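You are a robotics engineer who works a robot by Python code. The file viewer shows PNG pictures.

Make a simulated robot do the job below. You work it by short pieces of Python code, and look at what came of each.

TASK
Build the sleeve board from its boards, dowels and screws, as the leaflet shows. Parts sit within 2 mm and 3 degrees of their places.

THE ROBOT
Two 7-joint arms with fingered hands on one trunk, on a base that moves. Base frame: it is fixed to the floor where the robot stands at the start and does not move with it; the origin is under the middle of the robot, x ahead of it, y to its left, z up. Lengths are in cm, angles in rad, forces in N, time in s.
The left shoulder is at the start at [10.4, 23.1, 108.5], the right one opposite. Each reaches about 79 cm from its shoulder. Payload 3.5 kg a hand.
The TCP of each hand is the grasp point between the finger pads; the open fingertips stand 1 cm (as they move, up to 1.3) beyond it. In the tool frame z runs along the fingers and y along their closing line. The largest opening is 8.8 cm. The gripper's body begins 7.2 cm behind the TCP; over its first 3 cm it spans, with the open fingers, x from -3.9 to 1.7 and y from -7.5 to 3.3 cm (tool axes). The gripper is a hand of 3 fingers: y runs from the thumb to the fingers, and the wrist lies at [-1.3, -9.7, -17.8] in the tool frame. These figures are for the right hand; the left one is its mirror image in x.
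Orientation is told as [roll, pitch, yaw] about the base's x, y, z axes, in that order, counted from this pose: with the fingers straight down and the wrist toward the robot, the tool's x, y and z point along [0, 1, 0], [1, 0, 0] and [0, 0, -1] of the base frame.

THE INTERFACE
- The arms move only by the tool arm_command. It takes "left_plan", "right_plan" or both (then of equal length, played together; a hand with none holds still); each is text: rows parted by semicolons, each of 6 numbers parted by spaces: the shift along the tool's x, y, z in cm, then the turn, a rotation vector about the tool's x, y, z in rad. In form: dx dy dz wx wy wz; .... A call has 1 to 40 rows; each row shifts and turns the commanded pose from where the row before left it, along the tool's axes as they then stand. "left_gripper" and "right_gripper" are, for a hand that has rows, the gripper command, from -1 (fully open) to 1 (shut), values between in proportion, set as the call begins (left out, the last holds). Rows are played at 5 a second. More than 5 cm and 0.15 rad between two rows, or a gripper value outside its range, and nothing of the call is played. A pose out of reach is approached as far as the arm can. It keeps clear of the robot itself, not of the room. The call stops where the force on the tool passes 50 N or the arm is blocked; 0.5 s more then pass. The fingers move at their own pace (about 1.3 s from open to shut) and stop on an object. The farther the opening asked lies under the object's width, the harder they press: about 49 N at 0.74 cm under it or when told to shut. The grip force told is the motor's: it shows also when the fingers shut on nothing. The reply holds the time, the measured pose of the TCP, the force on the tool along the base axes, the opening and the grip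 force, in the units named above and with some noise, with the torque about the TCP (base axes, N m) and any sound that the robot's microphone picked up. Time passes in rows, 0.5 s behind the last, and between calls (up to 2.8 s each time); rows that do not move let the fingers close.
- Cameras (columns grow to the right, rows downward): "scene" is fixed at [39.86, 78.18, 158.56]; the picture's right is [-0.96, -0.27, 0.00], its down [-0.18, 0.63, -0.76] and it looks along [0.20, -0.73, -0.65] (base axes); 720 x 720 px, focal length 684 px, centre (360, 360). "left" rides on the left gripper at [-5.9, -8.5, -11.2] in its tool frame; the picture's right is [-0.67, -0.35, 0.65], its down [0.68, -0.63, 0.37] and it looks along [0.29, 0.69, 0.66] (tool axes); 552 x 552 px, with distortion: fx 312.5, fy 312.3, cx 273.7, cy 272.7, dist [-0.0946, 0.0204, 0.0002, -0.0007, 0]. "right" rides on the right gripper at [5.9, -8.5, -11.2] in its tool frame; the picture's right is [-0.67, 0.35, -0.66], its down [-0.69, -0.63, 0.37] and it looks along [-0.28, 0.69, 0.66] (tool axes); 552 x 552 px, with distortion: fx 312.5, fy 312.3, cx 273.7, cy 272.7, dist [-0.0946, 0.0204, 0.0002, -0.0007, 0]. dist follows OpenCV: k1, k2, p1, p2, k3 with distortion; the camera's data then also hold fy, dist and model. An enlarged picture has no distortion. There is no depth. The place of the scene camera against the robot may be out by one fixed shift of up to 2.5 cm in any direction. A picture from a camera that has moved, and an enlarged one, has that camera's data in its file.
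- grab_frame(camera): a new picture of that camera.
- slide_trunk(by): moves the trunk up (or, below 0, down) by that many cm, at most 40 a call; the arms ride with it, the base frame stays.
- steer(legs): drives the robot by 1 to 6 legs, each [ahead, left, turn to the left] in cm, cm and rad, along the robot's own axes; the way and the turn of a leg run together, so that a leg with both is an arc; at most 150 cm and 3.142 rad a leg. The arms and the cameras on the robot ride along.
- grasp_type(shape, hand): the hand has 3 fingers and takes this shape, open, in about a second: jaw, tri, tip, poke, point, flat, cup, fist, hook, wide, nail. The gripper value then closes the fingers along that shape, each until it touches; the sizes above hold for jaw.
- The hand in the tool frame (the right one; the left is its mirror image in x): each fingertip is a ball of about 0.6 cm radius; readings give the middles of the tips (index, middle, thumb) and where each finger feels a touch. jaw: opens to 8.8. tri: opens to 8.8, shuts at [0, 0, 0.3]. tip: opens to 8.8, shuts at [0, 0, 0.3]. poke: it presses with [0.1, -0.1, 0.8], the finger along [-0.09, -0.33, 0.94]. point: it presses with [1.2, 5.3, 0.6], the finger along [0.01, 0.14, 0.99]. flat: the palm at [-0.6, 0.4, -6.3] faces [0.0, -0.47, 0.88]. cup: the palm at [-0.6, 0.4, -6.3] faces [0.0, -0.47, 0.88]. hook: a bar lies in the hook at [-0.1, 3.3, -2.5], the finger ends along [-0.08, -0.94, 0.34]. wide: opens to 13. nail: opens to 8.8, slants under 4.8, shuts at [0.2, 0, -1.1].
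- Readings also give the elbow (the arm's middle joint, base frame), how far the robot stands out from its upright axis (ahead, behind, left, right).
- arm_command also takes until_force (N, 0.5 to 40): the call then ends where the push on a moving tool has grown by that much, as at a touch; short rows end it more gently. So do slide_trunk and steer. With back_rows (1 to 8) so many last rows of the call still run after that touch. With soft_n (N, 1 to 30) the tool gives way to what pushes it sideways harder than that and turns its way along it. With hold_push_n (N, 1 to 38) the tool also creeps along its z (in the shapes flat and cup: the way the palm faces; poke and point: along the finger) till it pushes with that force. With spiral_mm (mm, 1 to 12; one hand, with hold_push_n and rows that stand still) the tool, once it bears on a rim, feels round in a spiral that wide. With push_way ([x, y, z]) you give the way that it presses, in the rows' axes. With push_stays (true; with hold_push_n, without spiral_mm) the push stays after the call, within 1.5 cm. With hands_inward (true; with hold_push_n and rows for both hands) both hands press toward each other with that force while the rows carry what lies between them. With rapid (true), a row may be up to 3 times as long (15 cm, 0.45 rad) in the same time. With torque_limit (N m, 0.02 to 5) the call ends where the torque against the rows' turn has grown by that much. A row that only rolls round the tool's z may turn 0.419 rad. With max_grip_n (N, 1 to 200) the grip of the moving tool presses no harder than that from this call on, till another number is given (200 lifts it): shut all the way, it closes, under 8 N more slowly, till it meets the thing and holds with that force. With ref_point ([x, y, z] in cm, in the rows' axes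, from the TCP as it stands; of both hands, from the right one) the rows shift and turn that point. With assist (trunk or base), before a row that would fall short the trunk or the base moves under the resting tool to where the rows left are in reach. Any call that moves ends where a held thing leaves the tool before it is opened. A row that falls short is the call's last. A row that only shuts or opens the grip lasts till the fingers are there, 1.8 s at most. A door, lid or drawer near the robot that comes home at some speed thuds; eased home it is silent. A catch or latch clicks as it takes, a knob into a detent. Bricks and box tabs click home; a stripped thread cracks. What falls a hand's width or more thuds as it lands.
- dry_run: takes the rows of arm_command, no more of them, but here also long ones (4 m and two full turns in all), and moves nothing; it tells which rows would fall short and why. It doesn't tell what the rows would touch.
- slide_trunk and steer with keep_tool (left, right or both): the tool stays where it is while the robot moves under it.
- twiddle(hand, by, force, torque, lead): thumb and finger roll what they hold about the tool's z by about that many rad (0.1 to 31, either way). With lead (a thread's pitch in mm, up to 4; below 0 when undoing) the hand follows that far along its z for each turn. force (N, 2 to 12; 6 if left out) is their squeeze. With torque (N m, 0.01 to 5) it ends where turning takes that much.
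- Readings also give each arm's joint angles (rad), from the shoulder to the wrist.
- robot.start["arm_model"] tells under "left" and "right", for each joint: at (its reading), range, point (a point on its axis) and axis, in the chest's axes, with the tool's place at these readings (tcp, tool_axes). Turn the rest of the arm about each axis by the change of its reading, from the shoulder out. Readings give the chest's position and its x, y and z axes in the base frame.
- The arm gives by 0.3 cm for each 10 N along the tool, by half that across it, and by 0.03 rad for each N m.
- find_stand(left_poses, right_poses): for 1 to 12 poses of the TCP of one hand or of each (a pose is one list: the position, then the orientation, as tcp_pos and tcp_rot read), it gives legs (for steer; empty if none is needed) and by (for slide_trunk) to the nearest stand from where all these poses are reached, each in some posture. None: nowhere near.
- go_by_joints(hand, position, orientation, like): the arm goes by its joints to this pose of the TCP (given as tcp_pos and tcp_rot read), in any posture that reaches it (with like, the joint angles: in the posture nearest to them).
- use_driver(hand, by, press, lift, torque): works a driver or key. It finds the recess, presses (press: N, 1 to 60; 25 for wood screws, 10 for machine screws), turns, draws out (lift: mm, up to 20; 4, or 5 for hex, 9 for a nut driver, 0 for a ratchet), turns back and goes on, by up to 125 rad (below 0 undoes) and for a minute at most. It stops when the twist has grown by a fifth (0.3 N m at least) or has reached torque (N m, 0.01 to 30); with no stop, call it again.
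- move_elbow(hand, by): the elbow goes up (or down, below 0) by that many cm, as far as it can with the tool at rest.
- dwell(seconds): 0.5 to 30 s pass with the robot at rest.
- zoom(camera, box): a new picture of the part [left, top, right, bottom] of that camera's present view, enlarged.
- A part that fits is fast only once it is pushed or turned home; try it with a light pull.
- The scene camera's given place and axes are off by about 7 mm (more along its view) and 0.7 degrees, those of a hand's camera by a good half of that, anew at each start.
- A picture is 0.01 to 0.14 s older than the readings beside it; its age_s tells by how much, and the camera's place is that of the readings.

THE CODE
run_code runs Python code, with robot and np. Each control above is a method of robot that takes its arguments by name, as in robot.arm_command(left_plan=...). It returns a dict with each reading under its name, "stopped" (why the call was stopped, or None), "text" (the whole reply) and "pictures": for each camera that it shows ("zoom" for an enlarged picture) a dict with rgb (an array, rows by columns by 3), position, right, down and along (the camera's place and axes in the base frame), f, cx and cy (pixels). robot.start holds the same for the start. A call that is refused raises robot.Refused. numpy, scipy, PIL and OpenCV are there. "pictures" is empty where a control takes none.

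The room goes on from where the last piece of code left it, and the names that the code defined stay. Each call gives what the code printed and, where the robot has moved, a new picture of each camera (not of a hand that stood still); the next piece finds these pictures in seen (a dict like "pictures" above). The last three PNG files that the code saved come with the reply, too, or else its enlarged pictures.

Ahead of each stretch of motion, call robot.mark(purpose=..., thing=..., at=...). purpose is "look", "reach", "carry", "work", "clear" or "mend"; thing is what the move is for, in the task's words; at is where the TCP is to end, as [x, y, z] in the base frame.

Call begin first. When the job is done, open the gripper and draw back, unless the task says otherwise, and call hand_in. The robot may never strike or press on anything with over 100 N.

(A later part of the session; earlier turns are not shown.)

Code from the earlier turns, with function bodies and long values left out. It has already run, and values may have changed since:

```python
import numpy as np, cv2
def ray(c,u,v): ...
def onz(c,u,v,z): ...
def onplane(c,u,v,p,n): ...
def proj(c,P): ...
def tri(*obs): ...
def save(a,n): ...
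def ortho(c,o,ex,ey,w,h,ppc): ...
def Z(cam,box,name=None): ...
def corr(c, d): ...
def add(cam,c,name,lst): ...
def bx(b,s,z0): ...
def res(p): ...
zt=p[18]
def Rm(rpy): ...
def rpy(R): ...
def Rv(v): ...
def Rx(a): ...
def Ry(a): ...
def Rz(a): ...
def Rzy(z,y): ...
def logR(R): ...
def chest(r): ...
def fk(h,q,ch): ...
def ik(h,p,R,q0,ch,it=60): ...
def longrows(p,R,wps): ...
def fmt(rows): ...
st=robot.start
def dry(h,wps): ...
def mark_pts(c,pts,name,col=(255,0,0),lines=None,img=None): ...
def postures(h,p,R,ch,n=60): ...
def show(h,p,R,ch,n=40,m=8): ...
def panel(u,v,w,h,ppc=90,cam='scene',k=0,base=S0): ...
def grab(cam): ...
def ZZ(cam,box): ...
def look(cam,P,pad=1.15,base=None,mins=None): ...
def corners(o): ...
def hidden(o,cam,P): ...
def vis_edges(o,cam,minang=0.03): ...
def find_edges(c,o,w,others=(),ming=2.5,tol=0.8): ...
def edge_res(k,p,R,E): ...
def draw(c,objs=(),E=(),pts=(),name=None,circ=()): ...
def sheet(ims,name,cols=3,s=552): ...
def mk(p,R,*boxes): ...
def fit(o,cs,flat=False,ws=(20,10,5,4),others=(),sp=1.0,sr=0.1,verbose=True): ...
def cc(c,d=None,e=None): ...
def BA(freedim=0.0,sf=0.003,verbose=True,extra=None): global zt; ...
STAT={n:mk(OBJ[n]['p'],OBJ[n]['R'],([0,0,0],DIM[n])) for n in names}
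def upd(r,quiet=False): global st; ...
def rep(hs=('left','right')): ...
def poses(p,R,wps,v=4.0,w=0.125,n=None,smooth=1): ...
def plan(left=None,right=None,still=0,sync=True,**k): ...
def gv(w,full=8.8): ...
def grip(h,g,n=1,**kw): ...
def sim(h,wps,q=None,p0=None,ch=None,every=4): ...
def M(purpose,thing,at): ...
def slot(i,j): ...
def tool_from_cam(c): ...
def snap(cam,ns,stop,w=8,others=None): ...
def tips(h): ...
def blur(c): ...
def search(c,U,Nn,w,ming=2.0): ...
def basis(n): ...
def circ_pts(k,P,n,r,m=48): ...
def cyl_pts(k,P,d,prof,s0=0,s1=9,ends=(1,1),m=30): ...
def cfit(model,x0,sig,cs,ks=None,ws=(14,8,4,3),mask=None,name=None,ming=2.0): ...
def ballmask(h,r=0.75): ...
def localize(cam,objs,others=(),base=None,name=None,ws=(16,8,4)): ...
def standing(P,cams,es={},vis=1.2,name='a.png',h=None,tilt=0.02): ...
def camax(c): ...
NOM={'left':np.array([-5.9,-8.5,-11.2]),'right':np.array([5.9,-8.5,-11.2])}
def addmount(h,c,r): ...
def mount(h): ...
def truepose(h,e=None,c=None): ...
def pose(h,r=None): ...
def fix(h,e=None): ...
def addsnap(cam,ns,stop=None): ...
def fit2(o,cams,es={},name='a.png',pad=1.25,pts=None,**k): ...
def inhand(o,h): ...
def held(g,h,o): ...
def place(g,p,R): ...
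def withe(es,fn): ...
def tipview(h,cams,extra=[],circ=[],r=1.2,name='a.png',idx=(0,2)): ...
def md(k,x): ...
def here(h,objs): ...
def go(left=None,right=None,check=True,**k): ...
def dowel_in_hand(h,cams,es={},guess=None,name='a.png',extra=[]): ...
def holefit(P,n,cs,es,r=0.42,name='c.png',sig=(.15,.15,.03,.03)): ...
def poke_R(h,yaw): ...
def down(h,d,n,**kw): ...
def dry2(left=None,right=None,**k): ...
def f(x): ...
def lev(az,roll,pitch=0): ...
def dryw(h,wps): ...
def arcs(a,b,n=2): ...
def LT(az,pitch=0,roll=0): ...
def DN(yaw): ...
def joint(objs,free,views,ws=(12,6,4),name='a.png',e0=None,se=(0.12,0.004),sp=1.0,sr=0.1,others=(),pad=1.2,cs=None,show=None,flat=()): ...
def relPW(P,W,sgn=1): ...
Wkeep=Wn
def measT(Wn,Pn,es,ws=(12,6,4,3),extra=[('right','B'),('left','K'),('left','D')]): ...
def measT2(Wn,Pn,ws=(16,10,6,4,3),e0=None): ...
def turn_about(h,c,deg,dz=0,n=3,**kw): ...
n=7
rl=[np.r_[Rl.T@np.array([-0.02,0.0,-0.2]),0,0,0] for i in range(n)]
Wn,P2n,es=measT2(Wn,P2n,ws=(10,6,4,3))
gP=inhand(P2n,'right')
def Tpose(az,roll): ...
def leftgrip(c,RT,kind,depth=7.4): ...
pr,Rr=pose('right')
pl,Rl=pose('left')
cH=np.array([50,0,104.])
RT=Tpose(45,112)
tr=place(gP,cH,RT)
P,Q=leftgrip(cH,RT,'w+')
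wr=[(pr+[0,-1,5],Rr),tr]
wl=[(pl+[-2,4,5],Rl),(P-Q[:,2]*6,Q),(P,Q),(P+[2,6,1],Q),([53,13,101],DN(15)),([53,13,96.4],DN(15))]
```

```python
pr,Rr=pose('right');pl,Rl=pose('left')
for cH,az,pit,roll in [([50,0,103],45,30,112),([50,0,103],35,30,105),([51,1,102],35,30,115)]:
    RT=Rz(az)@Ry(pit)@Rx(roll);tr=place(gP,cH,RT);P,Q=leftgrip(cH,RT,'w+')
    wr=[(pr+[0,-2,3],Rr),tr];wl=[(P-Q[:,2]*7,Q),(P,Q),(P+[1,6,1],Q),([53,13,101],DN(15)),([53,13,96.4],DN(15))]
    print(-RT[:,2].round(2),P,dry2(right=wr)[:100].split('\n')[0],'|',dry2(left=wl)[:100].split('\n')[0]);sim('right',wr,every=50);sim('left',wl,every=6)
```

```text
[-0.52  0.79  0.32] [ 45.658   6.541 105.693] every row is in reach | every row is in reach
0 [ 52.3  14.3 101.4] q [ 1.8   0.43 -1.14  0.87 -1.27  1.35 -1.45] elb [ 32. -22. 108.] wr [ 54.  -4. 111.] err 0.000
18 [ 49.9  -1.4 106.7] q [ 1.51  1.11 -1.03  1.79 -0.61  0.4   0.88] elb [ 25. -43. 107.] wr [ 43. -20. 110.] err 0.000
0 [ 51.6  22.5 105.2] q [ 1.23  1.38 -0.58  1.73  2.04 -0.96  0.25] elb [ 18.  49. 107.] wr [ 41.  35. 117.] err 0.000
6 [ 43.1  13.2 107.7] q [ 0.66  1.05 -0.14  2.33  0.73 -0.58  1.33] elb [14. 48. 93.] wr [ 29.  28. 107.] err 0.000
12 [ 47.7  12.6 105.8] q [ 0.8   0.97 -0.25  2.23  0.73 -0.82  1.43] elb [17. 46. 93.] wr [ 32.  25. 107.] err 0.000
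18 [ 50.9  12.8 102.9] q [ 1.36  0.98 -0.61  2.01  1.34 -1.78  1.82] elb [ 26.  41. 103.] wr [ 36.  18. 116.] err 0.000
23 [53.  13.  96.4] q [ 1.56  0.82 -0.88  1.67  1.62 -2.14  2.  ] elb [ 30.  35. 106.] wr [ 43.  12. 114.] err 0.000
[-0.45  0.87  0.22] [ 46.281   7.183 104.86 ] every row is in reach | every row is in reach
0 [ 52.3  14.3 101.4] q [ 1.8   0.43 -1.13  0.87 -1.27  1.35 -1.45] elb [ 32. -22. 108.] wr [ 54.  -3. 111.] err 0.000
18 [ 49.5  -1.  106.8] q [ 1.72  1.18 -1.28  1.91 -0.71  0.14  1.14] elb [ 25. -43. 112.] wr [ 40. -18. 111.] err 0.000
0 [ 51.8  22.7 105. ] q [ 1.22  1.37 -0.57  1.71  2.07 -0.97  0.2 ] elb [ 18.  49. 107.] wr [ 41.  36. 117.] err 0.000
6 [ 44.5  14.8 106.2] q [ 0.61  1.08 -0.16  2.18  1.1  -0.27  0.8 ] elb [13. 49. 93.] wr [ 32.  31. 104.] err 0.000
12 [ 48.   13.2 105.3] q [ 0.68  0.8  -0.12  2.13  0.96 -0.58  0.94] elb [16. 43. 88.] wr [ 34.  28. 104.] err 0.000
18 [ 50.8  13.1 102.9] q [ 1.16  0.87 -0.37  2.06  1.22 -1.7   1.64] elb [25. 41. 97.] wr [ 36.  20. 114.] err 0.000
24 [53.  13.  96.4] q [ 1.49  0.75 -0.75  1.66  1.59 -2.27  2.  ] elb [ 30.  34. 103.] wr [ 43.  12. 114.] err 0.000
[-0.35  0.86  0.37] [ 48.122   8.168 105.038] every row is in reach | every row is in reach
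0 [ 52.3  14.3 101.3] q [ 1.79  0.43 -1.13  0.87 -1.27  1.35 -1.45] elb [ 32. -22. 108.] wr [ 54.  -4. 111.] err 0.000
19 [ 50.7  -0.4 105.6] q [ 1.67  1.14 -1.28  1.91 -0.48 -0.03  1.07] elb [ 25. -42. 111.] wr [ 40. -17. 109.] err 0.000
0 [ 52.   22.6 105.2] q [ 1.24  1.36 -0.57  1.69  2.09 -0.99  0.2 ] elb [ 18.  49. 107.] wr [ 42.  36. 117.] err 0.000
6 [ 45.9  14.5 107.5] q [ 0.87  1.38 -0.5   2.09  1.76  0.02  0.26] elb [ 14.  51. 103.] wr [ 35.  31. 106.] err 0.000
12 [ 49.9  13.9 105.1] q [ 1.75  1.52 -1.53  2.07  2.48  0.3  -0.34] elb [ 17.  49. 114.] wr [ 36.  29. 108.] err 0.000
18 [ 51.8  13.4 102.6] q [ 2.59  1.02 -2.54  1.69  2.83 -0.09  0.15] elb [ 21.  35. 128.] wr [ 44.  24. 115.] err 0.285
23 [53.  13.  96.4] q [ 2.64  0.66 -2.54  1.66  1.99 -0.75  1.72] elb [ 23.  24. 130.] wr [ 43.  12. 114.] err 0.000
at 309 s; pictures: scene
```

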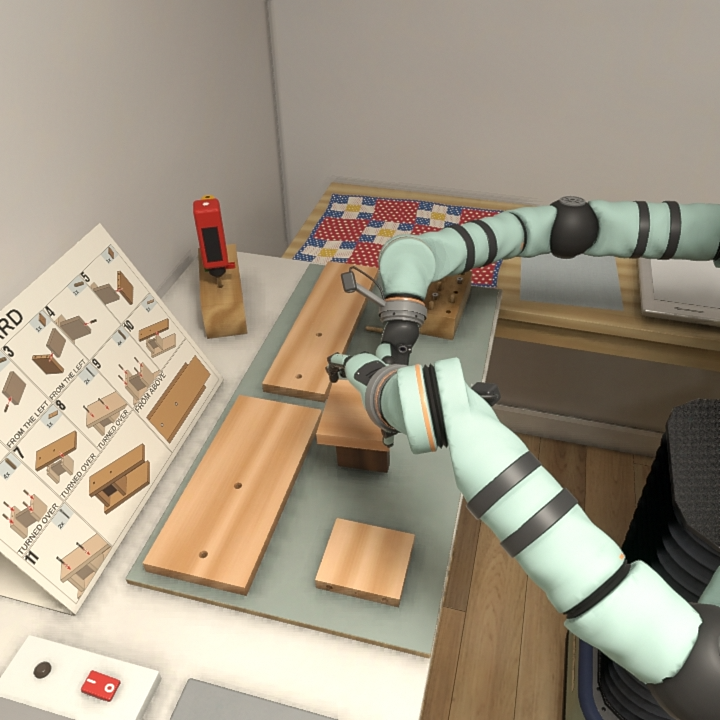

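```python
cH=np.array([50,0,103.]);RT=Rz(45)@Ry(30)@Rx(112);tr=place(gP,cH,RT);P,Q=leftgrip(cH,RT,'w+')
wr=[(pr+[0,-2,3],Rr),tr];wl=[(pl+[-4,-1,3],Rl@Rv(logR(Rl.T@Q)*0.4)),(P-Q[:,2]*7.5,Q)]
camz=[(p+R@NOM['right']).round(1) for p,R in poses(pr,Rr,wr)];print(camz[-1],min(c[2] for c in camz))
assert min(c[2] for c in camz)>98
r=go(right=wr,left=wl,lg=-1);fix('right');fix('left')
def TW(Pn,tw=0):
    """web object from post pose"""
    u,v,n=Pn['R'].T;W=dict(Wkeep);W['p']=Pn['p']-n*5.4;W['R']=np.stack([v,n,u],1);return W
o=held(gP,'right',P2n)
O,es=joint({'W':TW(o),'P':o},['W','P'],[('scene','W'),('left','W'),('right','W'),('scene','P'),('left','P'),('right','P')],ws=(30,16,8,4),se=(0.08,0.002),sr=0.2)
relPW(O['P'],O['W'])
```

```text
[ 43.8 -14.6 102.3] 101.0
rows 21
t 314.8 stopped: None
  left [41.52, 12.35, 107.84] [-56.7 -53.9   5.7] F [-0.2, -0.7, -0.9] M [-0.01, 0.0, 0.03] w 8.23 gf 0.1 elb [13.21, 45.48, 88.59] q [ 0.6   0.89 -0.09  2.4   0.65 -0.65  1.33]
  right [49.88, -1.39, 106.63] [-70.9 -17.4 123.9] F [-0.7, -0.2, -2.0] M [-0.05, -0.03, -0.01] w 1.25 gf 13.9 elb [25.01, -42.86, 107.65] q [ 1.52  1.12 -1.04  1.81 -0.6   0.38  0.89]
  | right_touch: [[0.53, 0.81, 0.28], [-0.96, 0.82, 0.32], [0.0, -1.02, 0.28]]
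  | left joints allow a turn about the tool's z of: [5.061, -1.222]
  | right joints allow a turn about the tool's z of: [2.618, -3.491]
est right [ 49.895  -1.421 106.605] [-70.9  -17.36 123.94] read [49.88, -1.39, 106.63]
est left [ 41.607  12.375 107.819] [-56.61 -53.86   5.72] read [41.52, 12.35, 107.84]
W [ 46.859   3.856 104.618] d [-0.334 -0.339 -0.047] drot [2.39 1.83 6.51] sd [0.021 0.056 0.04 ] [0.21 0.27 0.2 ]
P [ 50.208  -0.319 102.748] d [ 0.206 -0.246 -0.168] drot [-5.2  -3.33 -2.04] sd [0.01  0.051 0.033] [0.13 0.09 0.15]
 e left [ 0.044 -0.063 -0.019] [ 0.  -0.7 -0.2]
 e right [ 0.005  0.073 -0.016] [-0.4  1.1 -2.5]
  [('s:W', 3, 0.4), ('l:W', 3, 0.44), ('r:W', 1, 0.7), ('s:P', 5, 0.2), ('l:P', 7, 0.17), ('r:P', 8, 0.25)]
post in web frame [ 0.166  5.662 -0.226] post normal in web [ 0.055  0.977 -0.205] twist deg 2.95
at 315 s; pictures: scene, right, left, a.png
```

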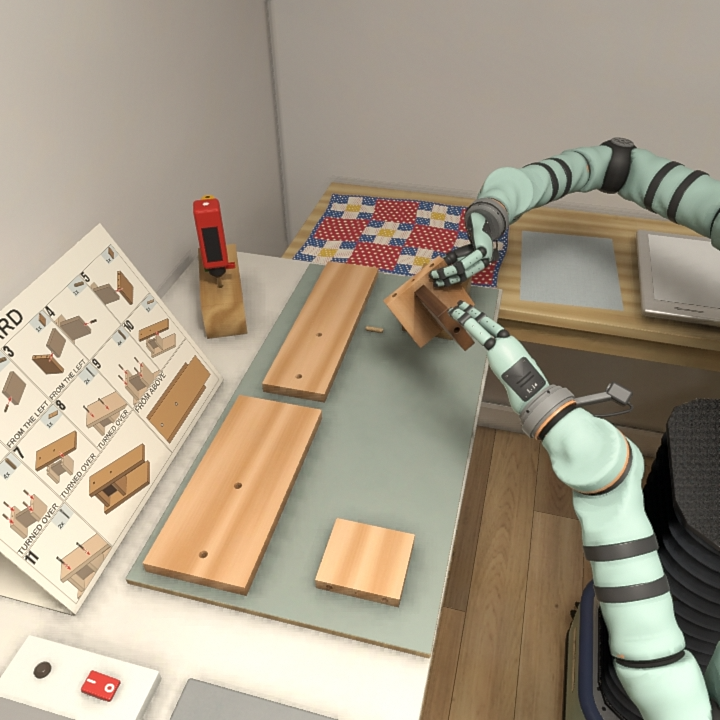

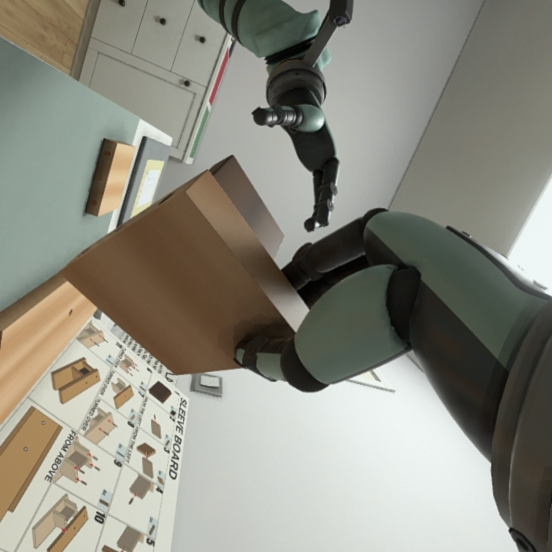

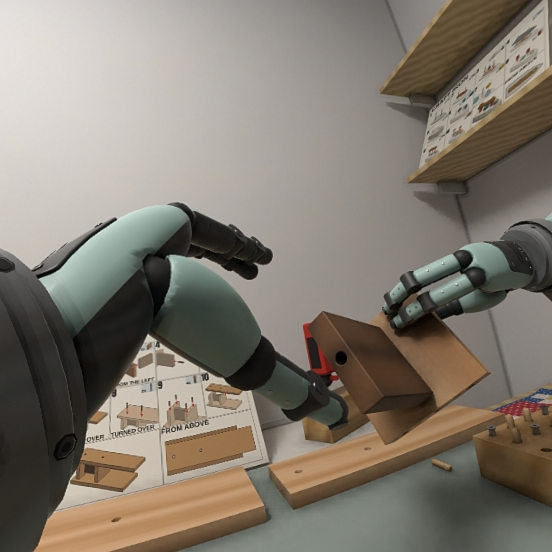

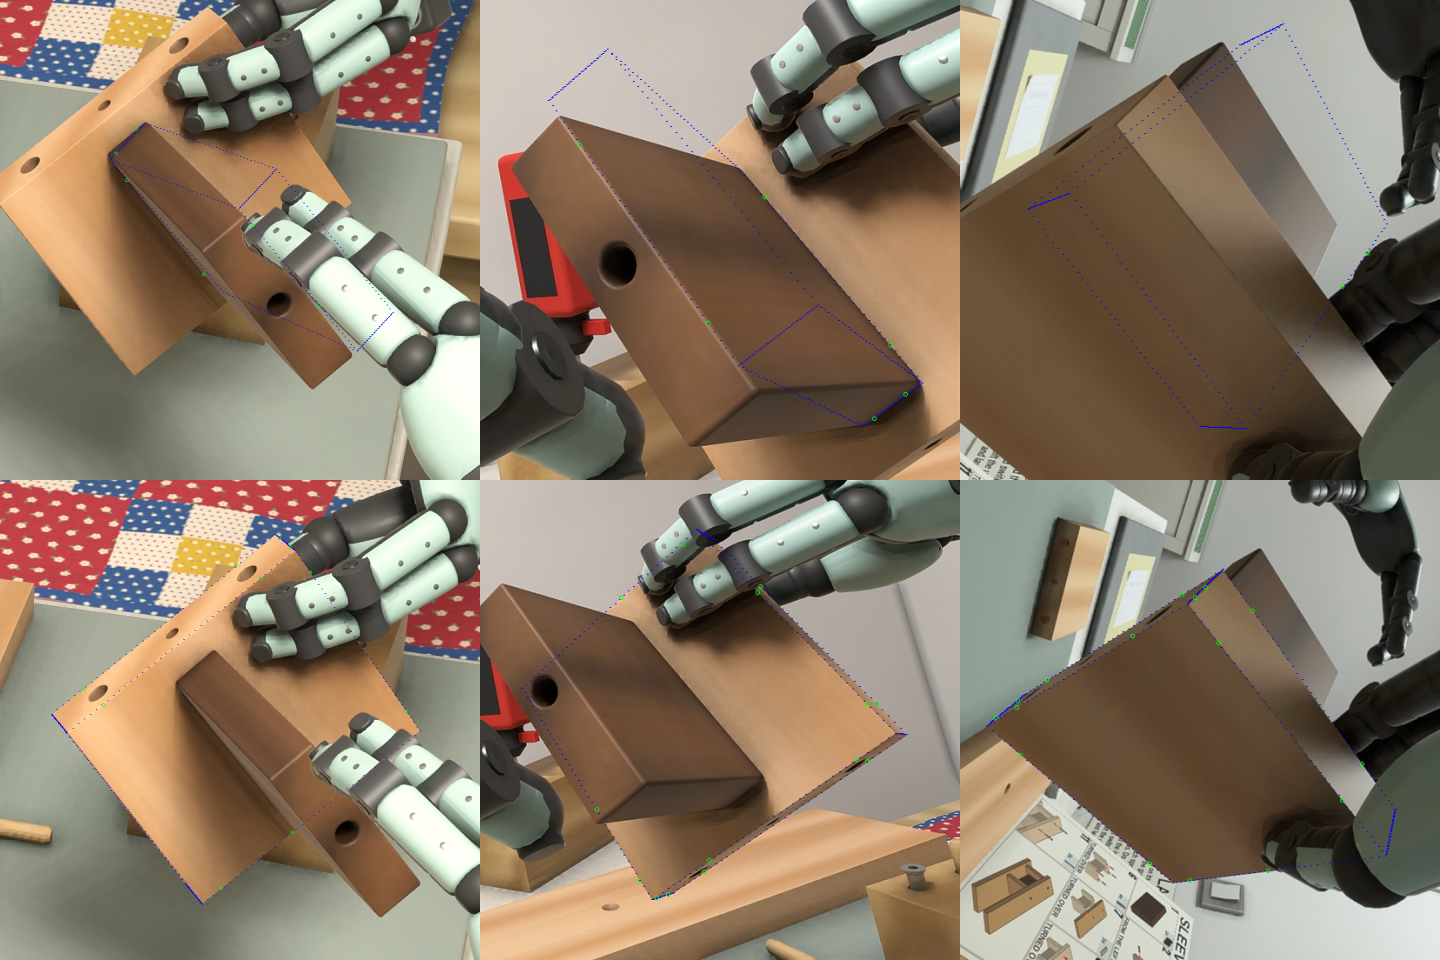

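```python
o=O['P']
O,es=joint({'W':TW(o),'P':o},['W','P'],[('scene','W'),('left','W'),('right','W'),('scene','P'),('left','P'),('right','P')],ws=(14,8,4,3),se=(0.08,0.002),sr=0.1,e0=es)
relPW(O['P'],O['W']);print(O['W']['R'].T@O['P']['R'])
```

```text
W [ 47.476   4.13  103.92 ] d [ 0.006 -0.051 -0.016] drot [-0.67  1.68  0.28] sd [0.008 0.041 0.03 ] [0.07 0.07 0.07]
P [ 50.208  -0.359 102.729] d [ 0.001 -0.041 -0.02 ] drot [ 0.11  0.06 -0.04] sd [0.009 0.044 0.03 ] [0.13 0.09 0.15]
 e left [ 0.098 -0.057 -0.038] [ 0.5 -0.8  0.9]
 e right [-0.014  0.053 -0.053] [-2.9  2.  -0.5]
  [('s:W', 9, 0.25), ('l:W', 9, 0.14), ('r:W', 4, 0.45), ('s:P', 5, 0.23), ('l:P', 7, 0.15), ('r:P', 8, 0.3)]
post in web frame [ 0.025  5.389 -0.002] post normal in web [ 0.003  1.    -0.   ] twist deg 1.82
[[ 0.032  0.999  0.003]
 [ 0.    -0.003  1.   ]
 [ 0.999 -0.032 -0.   ]]
at 315 s; pictures: a.png
```

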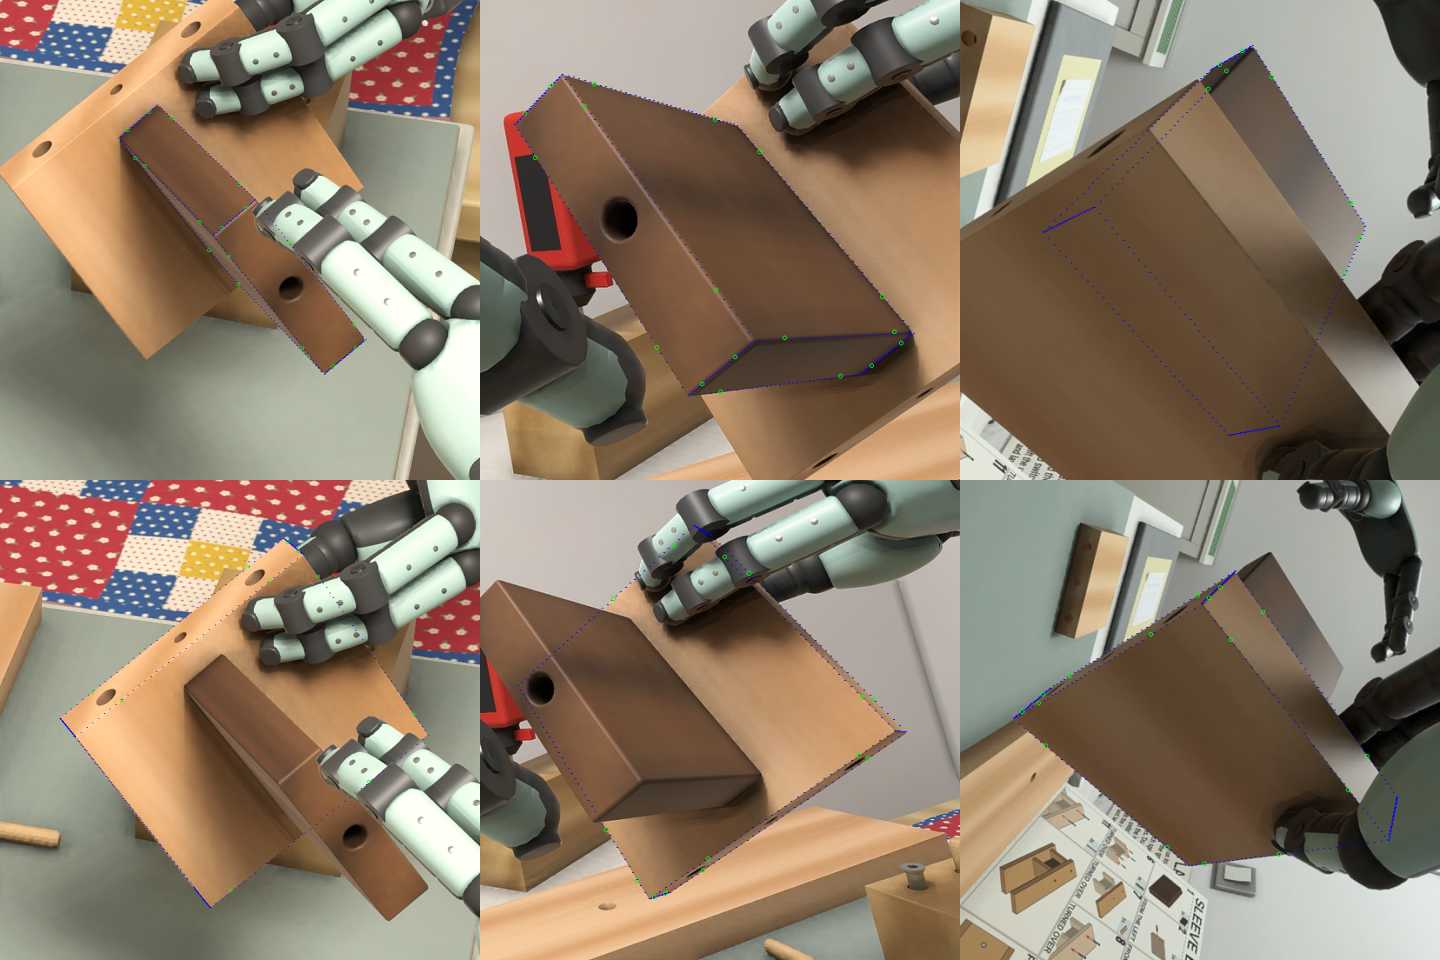

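```python
Wn,P2n=O['W'],O['P'];fix('left',es['left'])
v_,n_,u_=Wn['R'].T;Q=Rzy(n_,v_);P=Wn['p']-n_*3.35-Q[:,0]*0.18
M('reach','web board',P)
r=go(left=[(P-n_*2.6,Q,2.5),(P,Q,1.2)],until_force=5)
fix('left');pl,Rl=pose('left');print('web in tool',Rl.T@(Wn['p']-pl))
r=grip('left',gv(5.0),n=3,max_grip_n=15);print(st['right_contact_force'])
```

```text
est left [ 41.622  12.326 107.839] [-56.51 -53.91   5.72] read [41.52, 12.35, 107.84]
rows 7
t 318.4 stopped: None
  left [45.84, 6.76, 104.94] [-67.5 -54.1  12.8] F [0.6, -0.8, -0.8] M [-0.02, -0.02, 0.02] w 8.23 gf 0.0 elb [15.69, 37.92, 83.73] q [ 0.66  0.6  -0.25  2.21  0.44 -0.5   1.21]
  | right_touch: [[0.48, 0.84, 0.29], [-0.9, 0.85, 0.33], [0.13, -0.92, 0.29]]
  | left joints allow a turn about the tool's z of: [4.887, -1.396]
est left [ 45.76    6.796 104.954] [-67.51 -54.13  12.82] read [45.84, 6.76, 104.94]
web in tool [ 0.23  -0.204  3.32 ]
t 319.9 stopped: None
  left [45.72, 6.85, 104.86] [-67.3 -54.1  12.6] F [-0.7, -0.3, -0.4] M [0.01, 0.03, -0.01] w 6.54 gf 16.0 elb [15.79, 38.29, 83.77] q [ 0.66  0.61 -0.25  2.21  0.45 -0.5   1.21]
  | left_touch: [[-0.43, 3.59, 0.24], [0.85, 3.64, 0.37], [-0.05, -3.4, 0.34]]
  | right_touch: [[0.6, 0.84, 0.3], [-0.95, 0.79, 0.31], [0.04, -1.08, 0.26]]
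  | left joints allow a turn about the tool's z of: [4.887, -1.396]
  tips [[-0.55, 3.96, 0.42], [0.84, 4.01, 0.32], [0.14, -3.82, 0.28]]
[0.5, 0.1, -1.4]
at 320 s; pictures: scene, left
```

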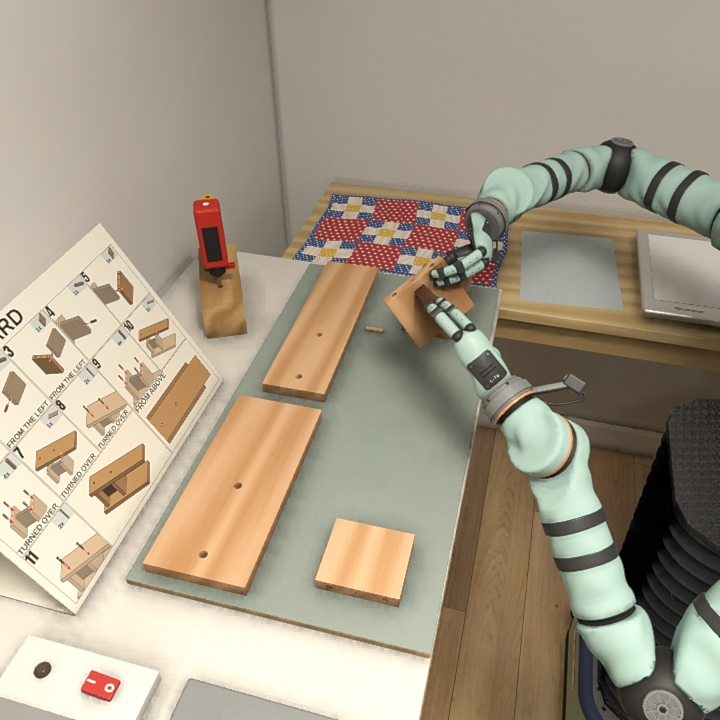

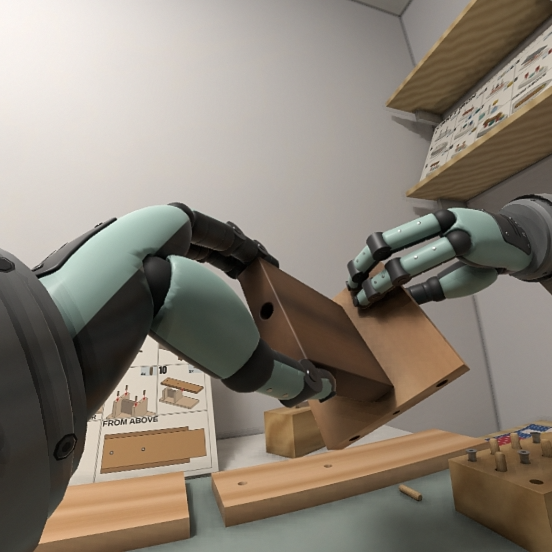

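```python
fix('left');gT=inhand(P2n,'left');gW=inhand(Wn,'left')
pr,Rr=pose('right');pl,Rl=pose('left')
M('clear','post',pr-Rr[:,2]*5.5)
r=grip('right',gv(4.2),n=1)
r=go(right=[(pr-Rr[:,2]*5.5,Rr,2.5)],quiet=True)
RTd=np.stack([np.cross(Rz(15)@[1,0,0],[0,0,-1]),Rz(15)@[1,0,0],[0,0,-1.]],1);print(np.linalg.det(RTd))
tl=place(gT,[52,12,zt+0.9+1.5],RTd);print(tl[0],np.degrees(rpy(tl[1])))
s0=slot(0,2);print(s0)
wl=[(pl+[2,4,0.5],Rl@Rv(logR(Rl.T@tl[1])*0.3)),(tl[0]+[-1,0,3.5],Rl@Rv(logR(Rl.T@tl[1])*0.9)),tl]
wr=[([48,-11,107],pose('right')[1]@Rv(logR(pose('right')[1].T@DN(33))*0.4)),(s0+[0,0,8],DN(33))]
print(dry2(left=wl,right=wr)[:300]);sim('right',wr,every=5);sim('left',wl,every=5)
```

```text
est left [ 45.689   6.847 104.909] [-67.35 -54.14  12.62] read [45.72, 6.85, 104.86]
t 321.4 stopped: None
  right [49.87, -1.44, 106.67] [-71.  -17.4 123.9] F [-0.1, 0.6, -0.2] M [0.03, 0.03, 0.03] w 4.13 gf 0.0 elb [25.23, -42.68, 107.7] q [ 1.52  1.12 -1.04  1.81 -0.6   0.38  0.89]
  | left_touch: [[-0.51, 3.69, 0.21], [0.81, 3.66, 0.26], [0.01, -3.41, 0.33]]
  | right joints allow a turn about the tool's z of: [2.618, -3.491]
  tips [[0.51, 2.66, 0.39], [-0.92, 2.73, 0.4], [-0.03, -2.78, 0.33]]
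0.9999999999999998
[52.19  11.817 98.353] [ 0.12   0.154 16.824]
[ 51.907 -13.973  91.771]
every row is in reach
left fingertips at the last pose, as now bent (base frame): [[56.2, 12.4, 98.0], [55.8, 13.7, 98.1], [48.6, 10.6, 98.1]]
right fingertips at the last pose, as now bent (base frame): [[53.7, -12.0, 99.6], [54.5, -13.2, 99.5], [49.4, -15.4, 99.5]]
0 [ 46.1  -5.7 108.3] q [ 1.56  1.34 -1.08  2.01 -0.54  0.28  1.07] elb [ 21. -47. 111.] wr [ 38. -24. 113.] err 0.000
5 [ 48. -11. 107.] q [ 2.4   1.42 -2.05  2.04 -0.44  0.05  1.77] elb [ 17. -45. 123.] wr [ 36. -25. 116.] err 0.000
10 [ 50.2 -12.7 103. ] q [ 2.73  1.08 -2.54  1.88 -0.61  0.11  2.61] elb [ 18. -36. 130.] wr [ 39. -22. 117.] err 0.000
14 [ 51.9 -14.   99.8] q [ 2.64  0.91 -2.53  1.64 -0.68  0.47  2.92] elb [ 21. -32. 130.] wr [ 44. -20. 118.] err 0.000
0 [ 46.    7.8 105.2] q [ 0.71  0.66 -0.23  2.24  0.54 -0.7   1.29] elb [17. 39. 85.] wr [ 31.  22. 103.] err 0.000
5 [ 48.6  11.1 104.5] q [ 1.06  0.85 -0.32  2.2   1.04 -1.56  1.67] elb [23. 41. 95.] wr [ 32.  20. 112.] err 0.000
10 [ 50.9  11.7 102.2] q [ 1.47  0.81 -0.62  1.86  1.58 -2.23  2.04] elb [ 29.  36. 104.] wr [ 38.  13. 118.] err 0.000
12 [52.2 11.8 98.4] q [ 1.55  0.74 -0.77  1.66  1.69 -2.36  2.12] elb [ 30.  33. 105.] wr [ 43.  10. 116.] err 0.000
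at 323 s; pictures: scene, right
```

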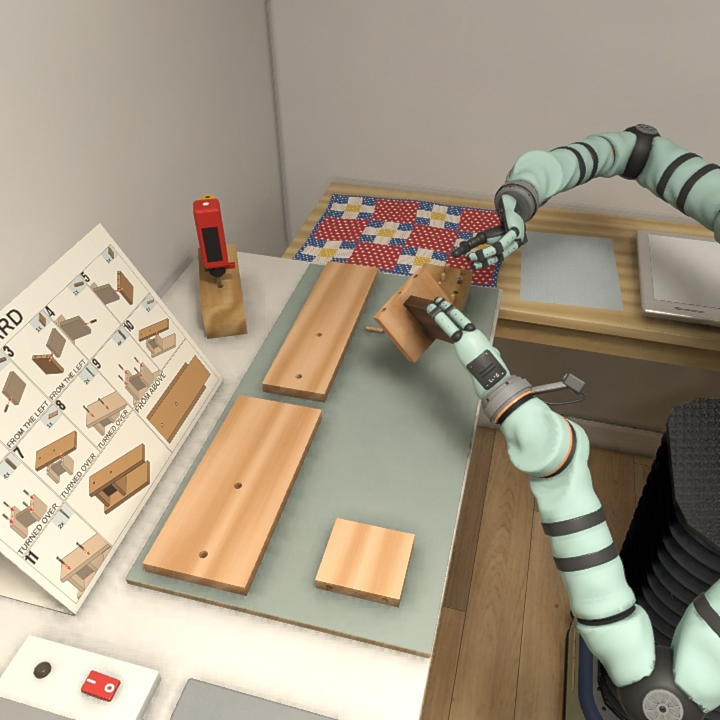

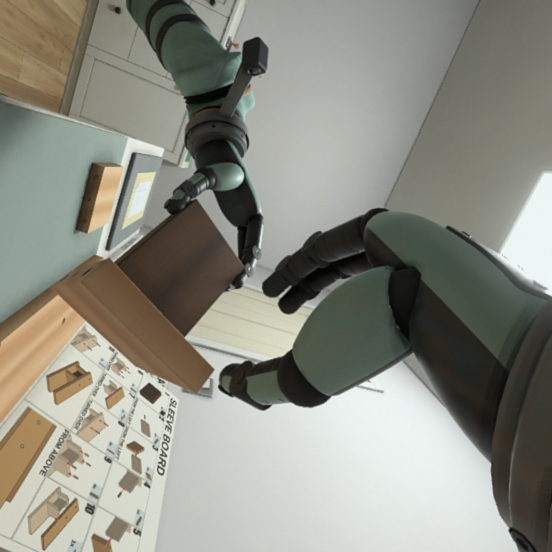

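```python
M('carry','web with its post (stand it on the post)',tl[0]-[0,0,1.5])
tl2=(tl[0]+[0,0,0.6],tl[1])
r=go(left=wl[:2]+[tl2]);print(st['left_fingertips']);fix('left')
o=held(gT,'left',P2n)
c1=look('scene',np.concatenate([corners(o),corners(TW(o))]),1.3);c2=grab('left')
sheet([draw(c1,[o,TW(o)]),draw(c2,[o,TW(o)])],'a.png',2)
show('right',s0+[0,0,8],DN(33),chest(st),n=60,m=12)
```

```text
rows 15
t 326.2 stopped: None
  left [52.26, 11.77, 99.0] [-0.2  0.4 16.9] F [0.0, 0.6, -1.5] M [-0.01, 0.0, 0.03] w 6.59 gf 15.2 elb [30.14, 34.1, 106.3] q [ 1.58  0.76 -0.79  1.67  1.74 -2.36  2.15]
  | left_touch: [[-0.58, 3.53, 0.2], [0.93, 3.56, 0.29], [0.12, -3.39, 0.27]]
  | left joints allow a turn about the tool's z of: [2.443, -1.222]
[[-0.55, 3.96, 0.42], [0.84, 4.01, 0.32], [0.06, -3.7, 0.25]]
est left [52.179 11.746 99.031] [-0.19  0.39 16.9 ] read [52.26, 11.77, 99.0]
right [ 51.907 -13.973  99.771] n 30 wrist [ 44.476 -20.306 117.569]
    [ 1.28  0.47 -0.07  1.64  1.67 -2.41  0.97] elbow [ 29. -30.  95.] marg 0.46
    [ 1.55 -0.27  0.82  1.65  0.84 -2.79  0.4 ] elbow [27. -9. 98.] marg 0.08
    [ 1.58 -0.3   0.88  1.65  0.73 -2.73  0.31] elbow [27. -9. 98.] marg 0.11
    [ 1.62 -0.32  0.95  1.66  0.62 -2.67  0.21] elbow [26. -8. 99.] marg 0.08
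    [ 1.7  -0.36  1.07  1.66  0.44 -2.57  0.05] elbow [ 26.  -6. 101.] marg 0.04
    [ 2.37 -0.37  2.06  1.66 -0.59 -1.81 -0.8 ] elbow [ 22.  -2. 115.] marg 0.03
    [ 2.44 -0.33  2.17  1.66 -0.69 -1.71 -0.87] elbow [ 22.  -2. 117.] marg 0.07
    [ 2.01  1.18 -1.53  1.67  1.96 -1.08  0.69] elbow [ 24. -41. 118.] marg 0.85
    [1.28 0.39 0.01 1.64 2.8  2.52 2.14] elbow [ 29. -28.  95.] marg 0.06
    [ 1.54 -0.26  0.81  1.65  1.53  2.8   1.09] elbow [ 27. -10.  97.] marg 0.06
    [ 1.56 -0.28  0.84  1.65  1.52  2.77  1.1 ] elbow [27. -9. 98.] marg 0.09
    [ 1.44  0.92 -0.62  1.65 -2.44  1.75  2.94] elbow [ 27. -39. 104.] marg 0.06
    [ 2.42 -0.34  2.14  1.66  1.41  1.75  1.22] elbow [ 22.  -2. 116.] marg 0.06
    [ 2.63  0.93 -2.51  1.65 -0.75  0.48  2.97] elbow [ 21. -32. 130.] marg 0.03
    [ 2.64  0.92 -2.53  1.65 -0.7   0.47  2.94] elbow [ 21. -32. 130.] marg 0.04
at 326 s; pictures: scene, left, a.png
```

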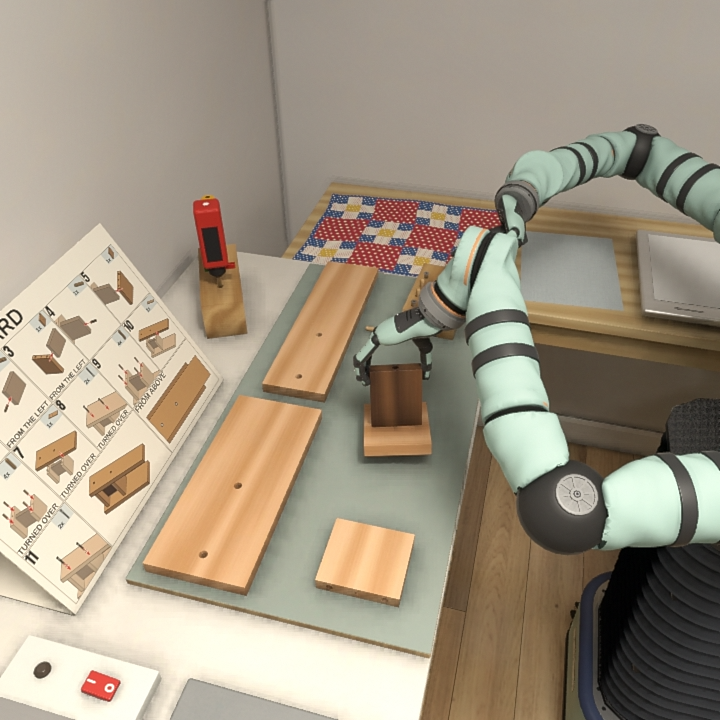

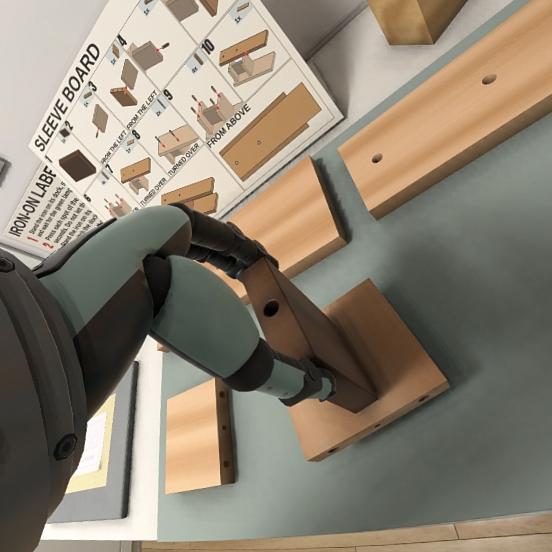

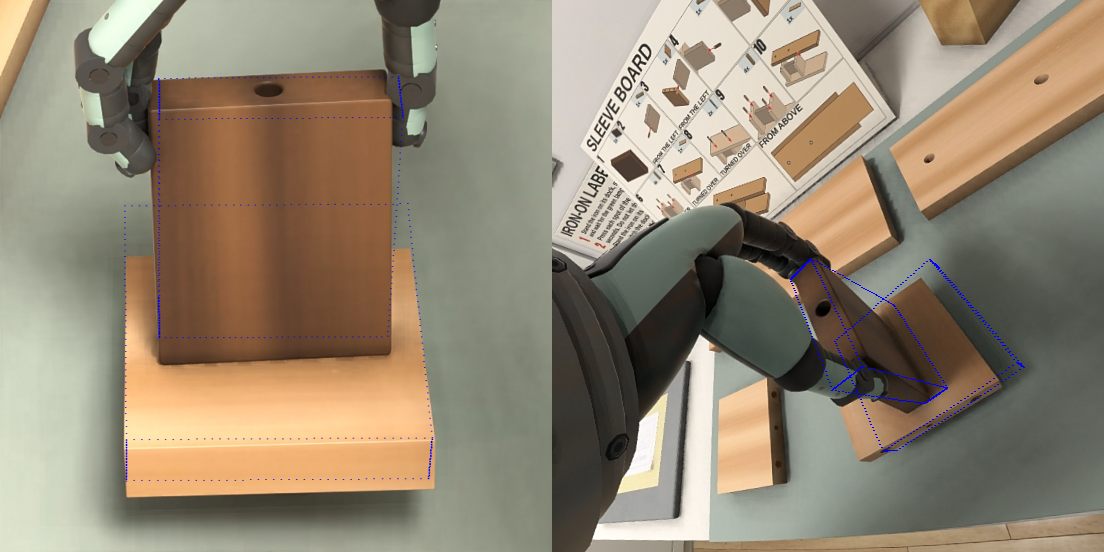

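```python
pl,Rl=pose('left')
def swivel(o,h,deg,axis=1,c=(0,0,0.3)):
    p,R=pose(h);c=p+R@np.array(c,float);Q=Rv(R[:,axis]*np.radians(deg));o=dict(o);o['p']=c+Q@(o['p']-c);o['R']=Q@o['R'];return o
o2=swivel(o,'left',10);print(o2['p'],o['p'])
if o2['p'][1]<o['p'][1]: o2=swivel(o,'left',-10)
vT=[('scene','W'),('left','W'),('scene','P'),('left','P')]
O,es=joint({'W':TW(o2),'P':o2,'T':STAT['T'],'P1':STAT['P1']},['W','P'],vT+[('left','T'),('left','P1')],ws=(24,14,8,4,3),se=(0.08,0.002),sr=0.1)
relPW(O['P'],O['W']);print(O['P']['R'])
```

```text
[51.542 13.279 90.413] [51.969 11.873 90.253]
W [52.018 12.363 95.71 ] d [ 0.191 -0.053 -0.026] drot [0.44 1.39 1.83] sd [0.008 0.015 0.015] [0.09 0.11 0.09]
P [51.593 13.246 90.385] d [ 0.05  -0.033 -0.028] drot [ 0.07  1.67 -0.21] sd [0.006 0.014 0.015] [0.14 0.14 0.06]
 e left [ 0.027 -0.104 -0.015] [-0.6 -0.5  0.5]
  [('s:W', 4, 0.48), ('l:W', 8, 0.38), ('s:P', 7, 0.24), ('l:P', 6, 0.13), ('l:T', 4, 0.18), ('l:P1', 5, 0.28)]
post in web frame [ 0.013  5.414 -0.016] post normal in web [-0.     1.    -0.004] twist deg 2.08
[[-0.246  0.966 -0.081]
 [ 0.953  0.257  0.161]
 [ 0.177 -0.037 -0.984]]
at 326 s; pictures: a.png
```

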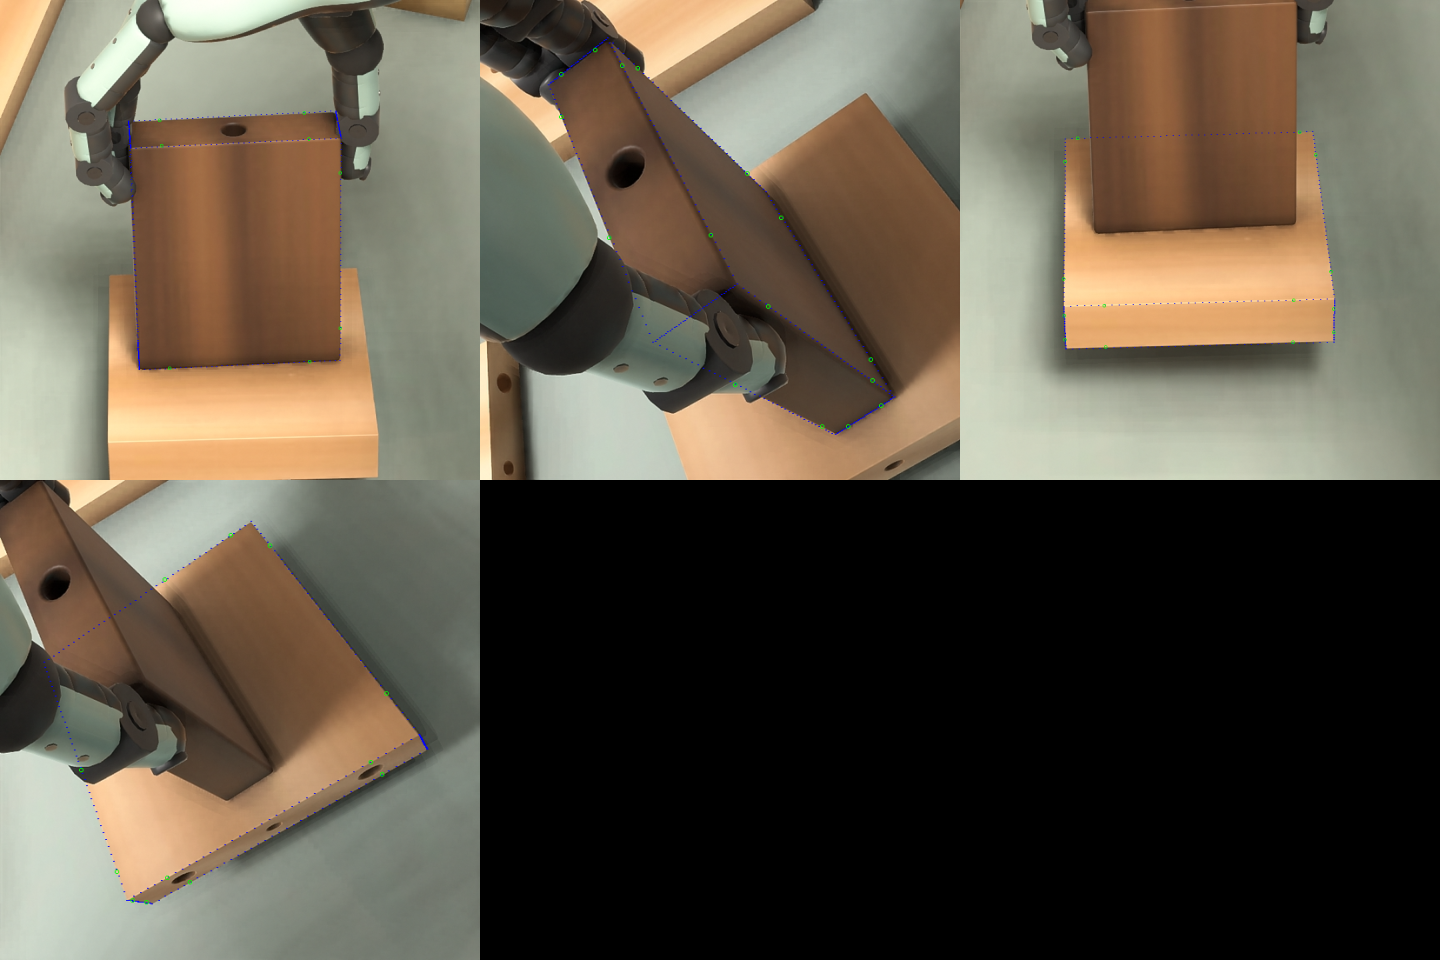

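```python
Wn,P2n=O['W'],O['P'];fix('left',es['left']);gT=inhand(P2n,'left');gW=inhand(Wn,'left')
t1=place(gT,[52,12.3,zt+0.9+0.5],RTd);t2=place(gT,[52,12.3,zt+0.9-0.5],RTd)
r=go(left=[(t1[0],t1[1],1.0)],quiet=True)
r=go(left=[(t2[0],t2[1],0.2)],smooth=0,until_force=9);print(st['left_fingertips'])
def flatT(Wn,Pn,cams=('scene','left'),ws=(14,8,4,3),extra=[],name='a.png'):
    Pn=dict(Pn);Wn=dict(Wn)
    a=np.degrees(np.arctan2(Pn['R'][1,1],Pn['R'][0,1]));Pn['R']=Rz(a-15)@RTd;Pn['p']=np.r_[Pn['p'][:2],zt+0.89]
    b=np.degrees(np.arctan2(Wn['R'][1,0],Wn['R'][0,0]));Wn=TW(Pn);Wn['R']=Rz(b-a)@Wn['R']
    O,es=joint({'W':Wn,'P':Pn,'T':STAT['T'],'P1':STAT['P1'],'K':STAT['K1'],'B':STAT['B']},['W','P'],[(c,n) for n in 'WP' for c in cams]+extra,ws=ws,se=(0.08,0.002),flat=('P',),name=name)
    relPW(O['P'],O['W']);print('yaws',np.degrees(np.arctan2(O['P']['R'][1,1],O['P']['R'][0,1])).round(2),np.degrees(np.arctan2(O['W']['R'][1,0],O['W']['R'][0,0])).round(2));return O['W'],O['P'],es
fix('left');Wn,P2n,es=flatT(held(gW,'left',Wn),held(gT,'left',P2n),extra=[('left','T'),('left','P1')])
```

```text
est left [52.163 11.655 99.095] [-0.15  0.38 16.91] read [52.26, 11.77, 99.0]
rows 5
t 328.8 stopped: None
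  left [51.84, 12.17, 96.75] [-10.4  -1.6  16.8] F [-0.5, 1.5, 6.2] M [-0.01, 0.02, -0.02] w 6.58 gf 14.9 elb [28.4, 36.47, 101.85] q [ 1.41  0.8  -0.69  1.82  1.54 -2.15  2.1 ]
  | left_touch: [[-0.52, 3.55, 0.32], [0.9, 3.72, 0.3], [0.11, -3.29, 0.35]]
  | left joints allow a turn about the tool's z of: [2.618, -0.698]
[[-0.55, 3.96, 0.42], [0.84, 4.01, 0.32], [0.06, -3.7, 0.25]]
est left [51.828 12.101 96.764] [-10.34  -1.58  16.81] read [51.84, 12.17, 96.75]
W [51.985 12.202 93.455] d [-0.018 -0.078 -0.01 ] drot [ 0.11 -0.   -0.9 ] sd [0.008 0.011 0.013] [0.09 0.1  0.09]
P [51.99  12.209 88.065] d [-0.013 -0.07   0.   ] drot [ 0.    0.   -0.48] sd [0.006 0.008 1.   ] [5.73 5.73 0.06]
 e left [ 0.015 -0.018  0.056] [-1.1  0.  -0.3]
  [('s:W', 5, 0.61), ('l:W', 8, 0.36), ('s:P', 7, 0.33), ('l:P', 6, 0.25), ('l:T', 5, 0.17), ('l:P1', 9, 0.19)]
post in web frame [ 0.004  5.39  -0.004] post normal in web [-0.001  1.    -0.002] twist deg 1.67
yaws 14.01 15.68
at 329 s; pictures: scene, left, a.png
```

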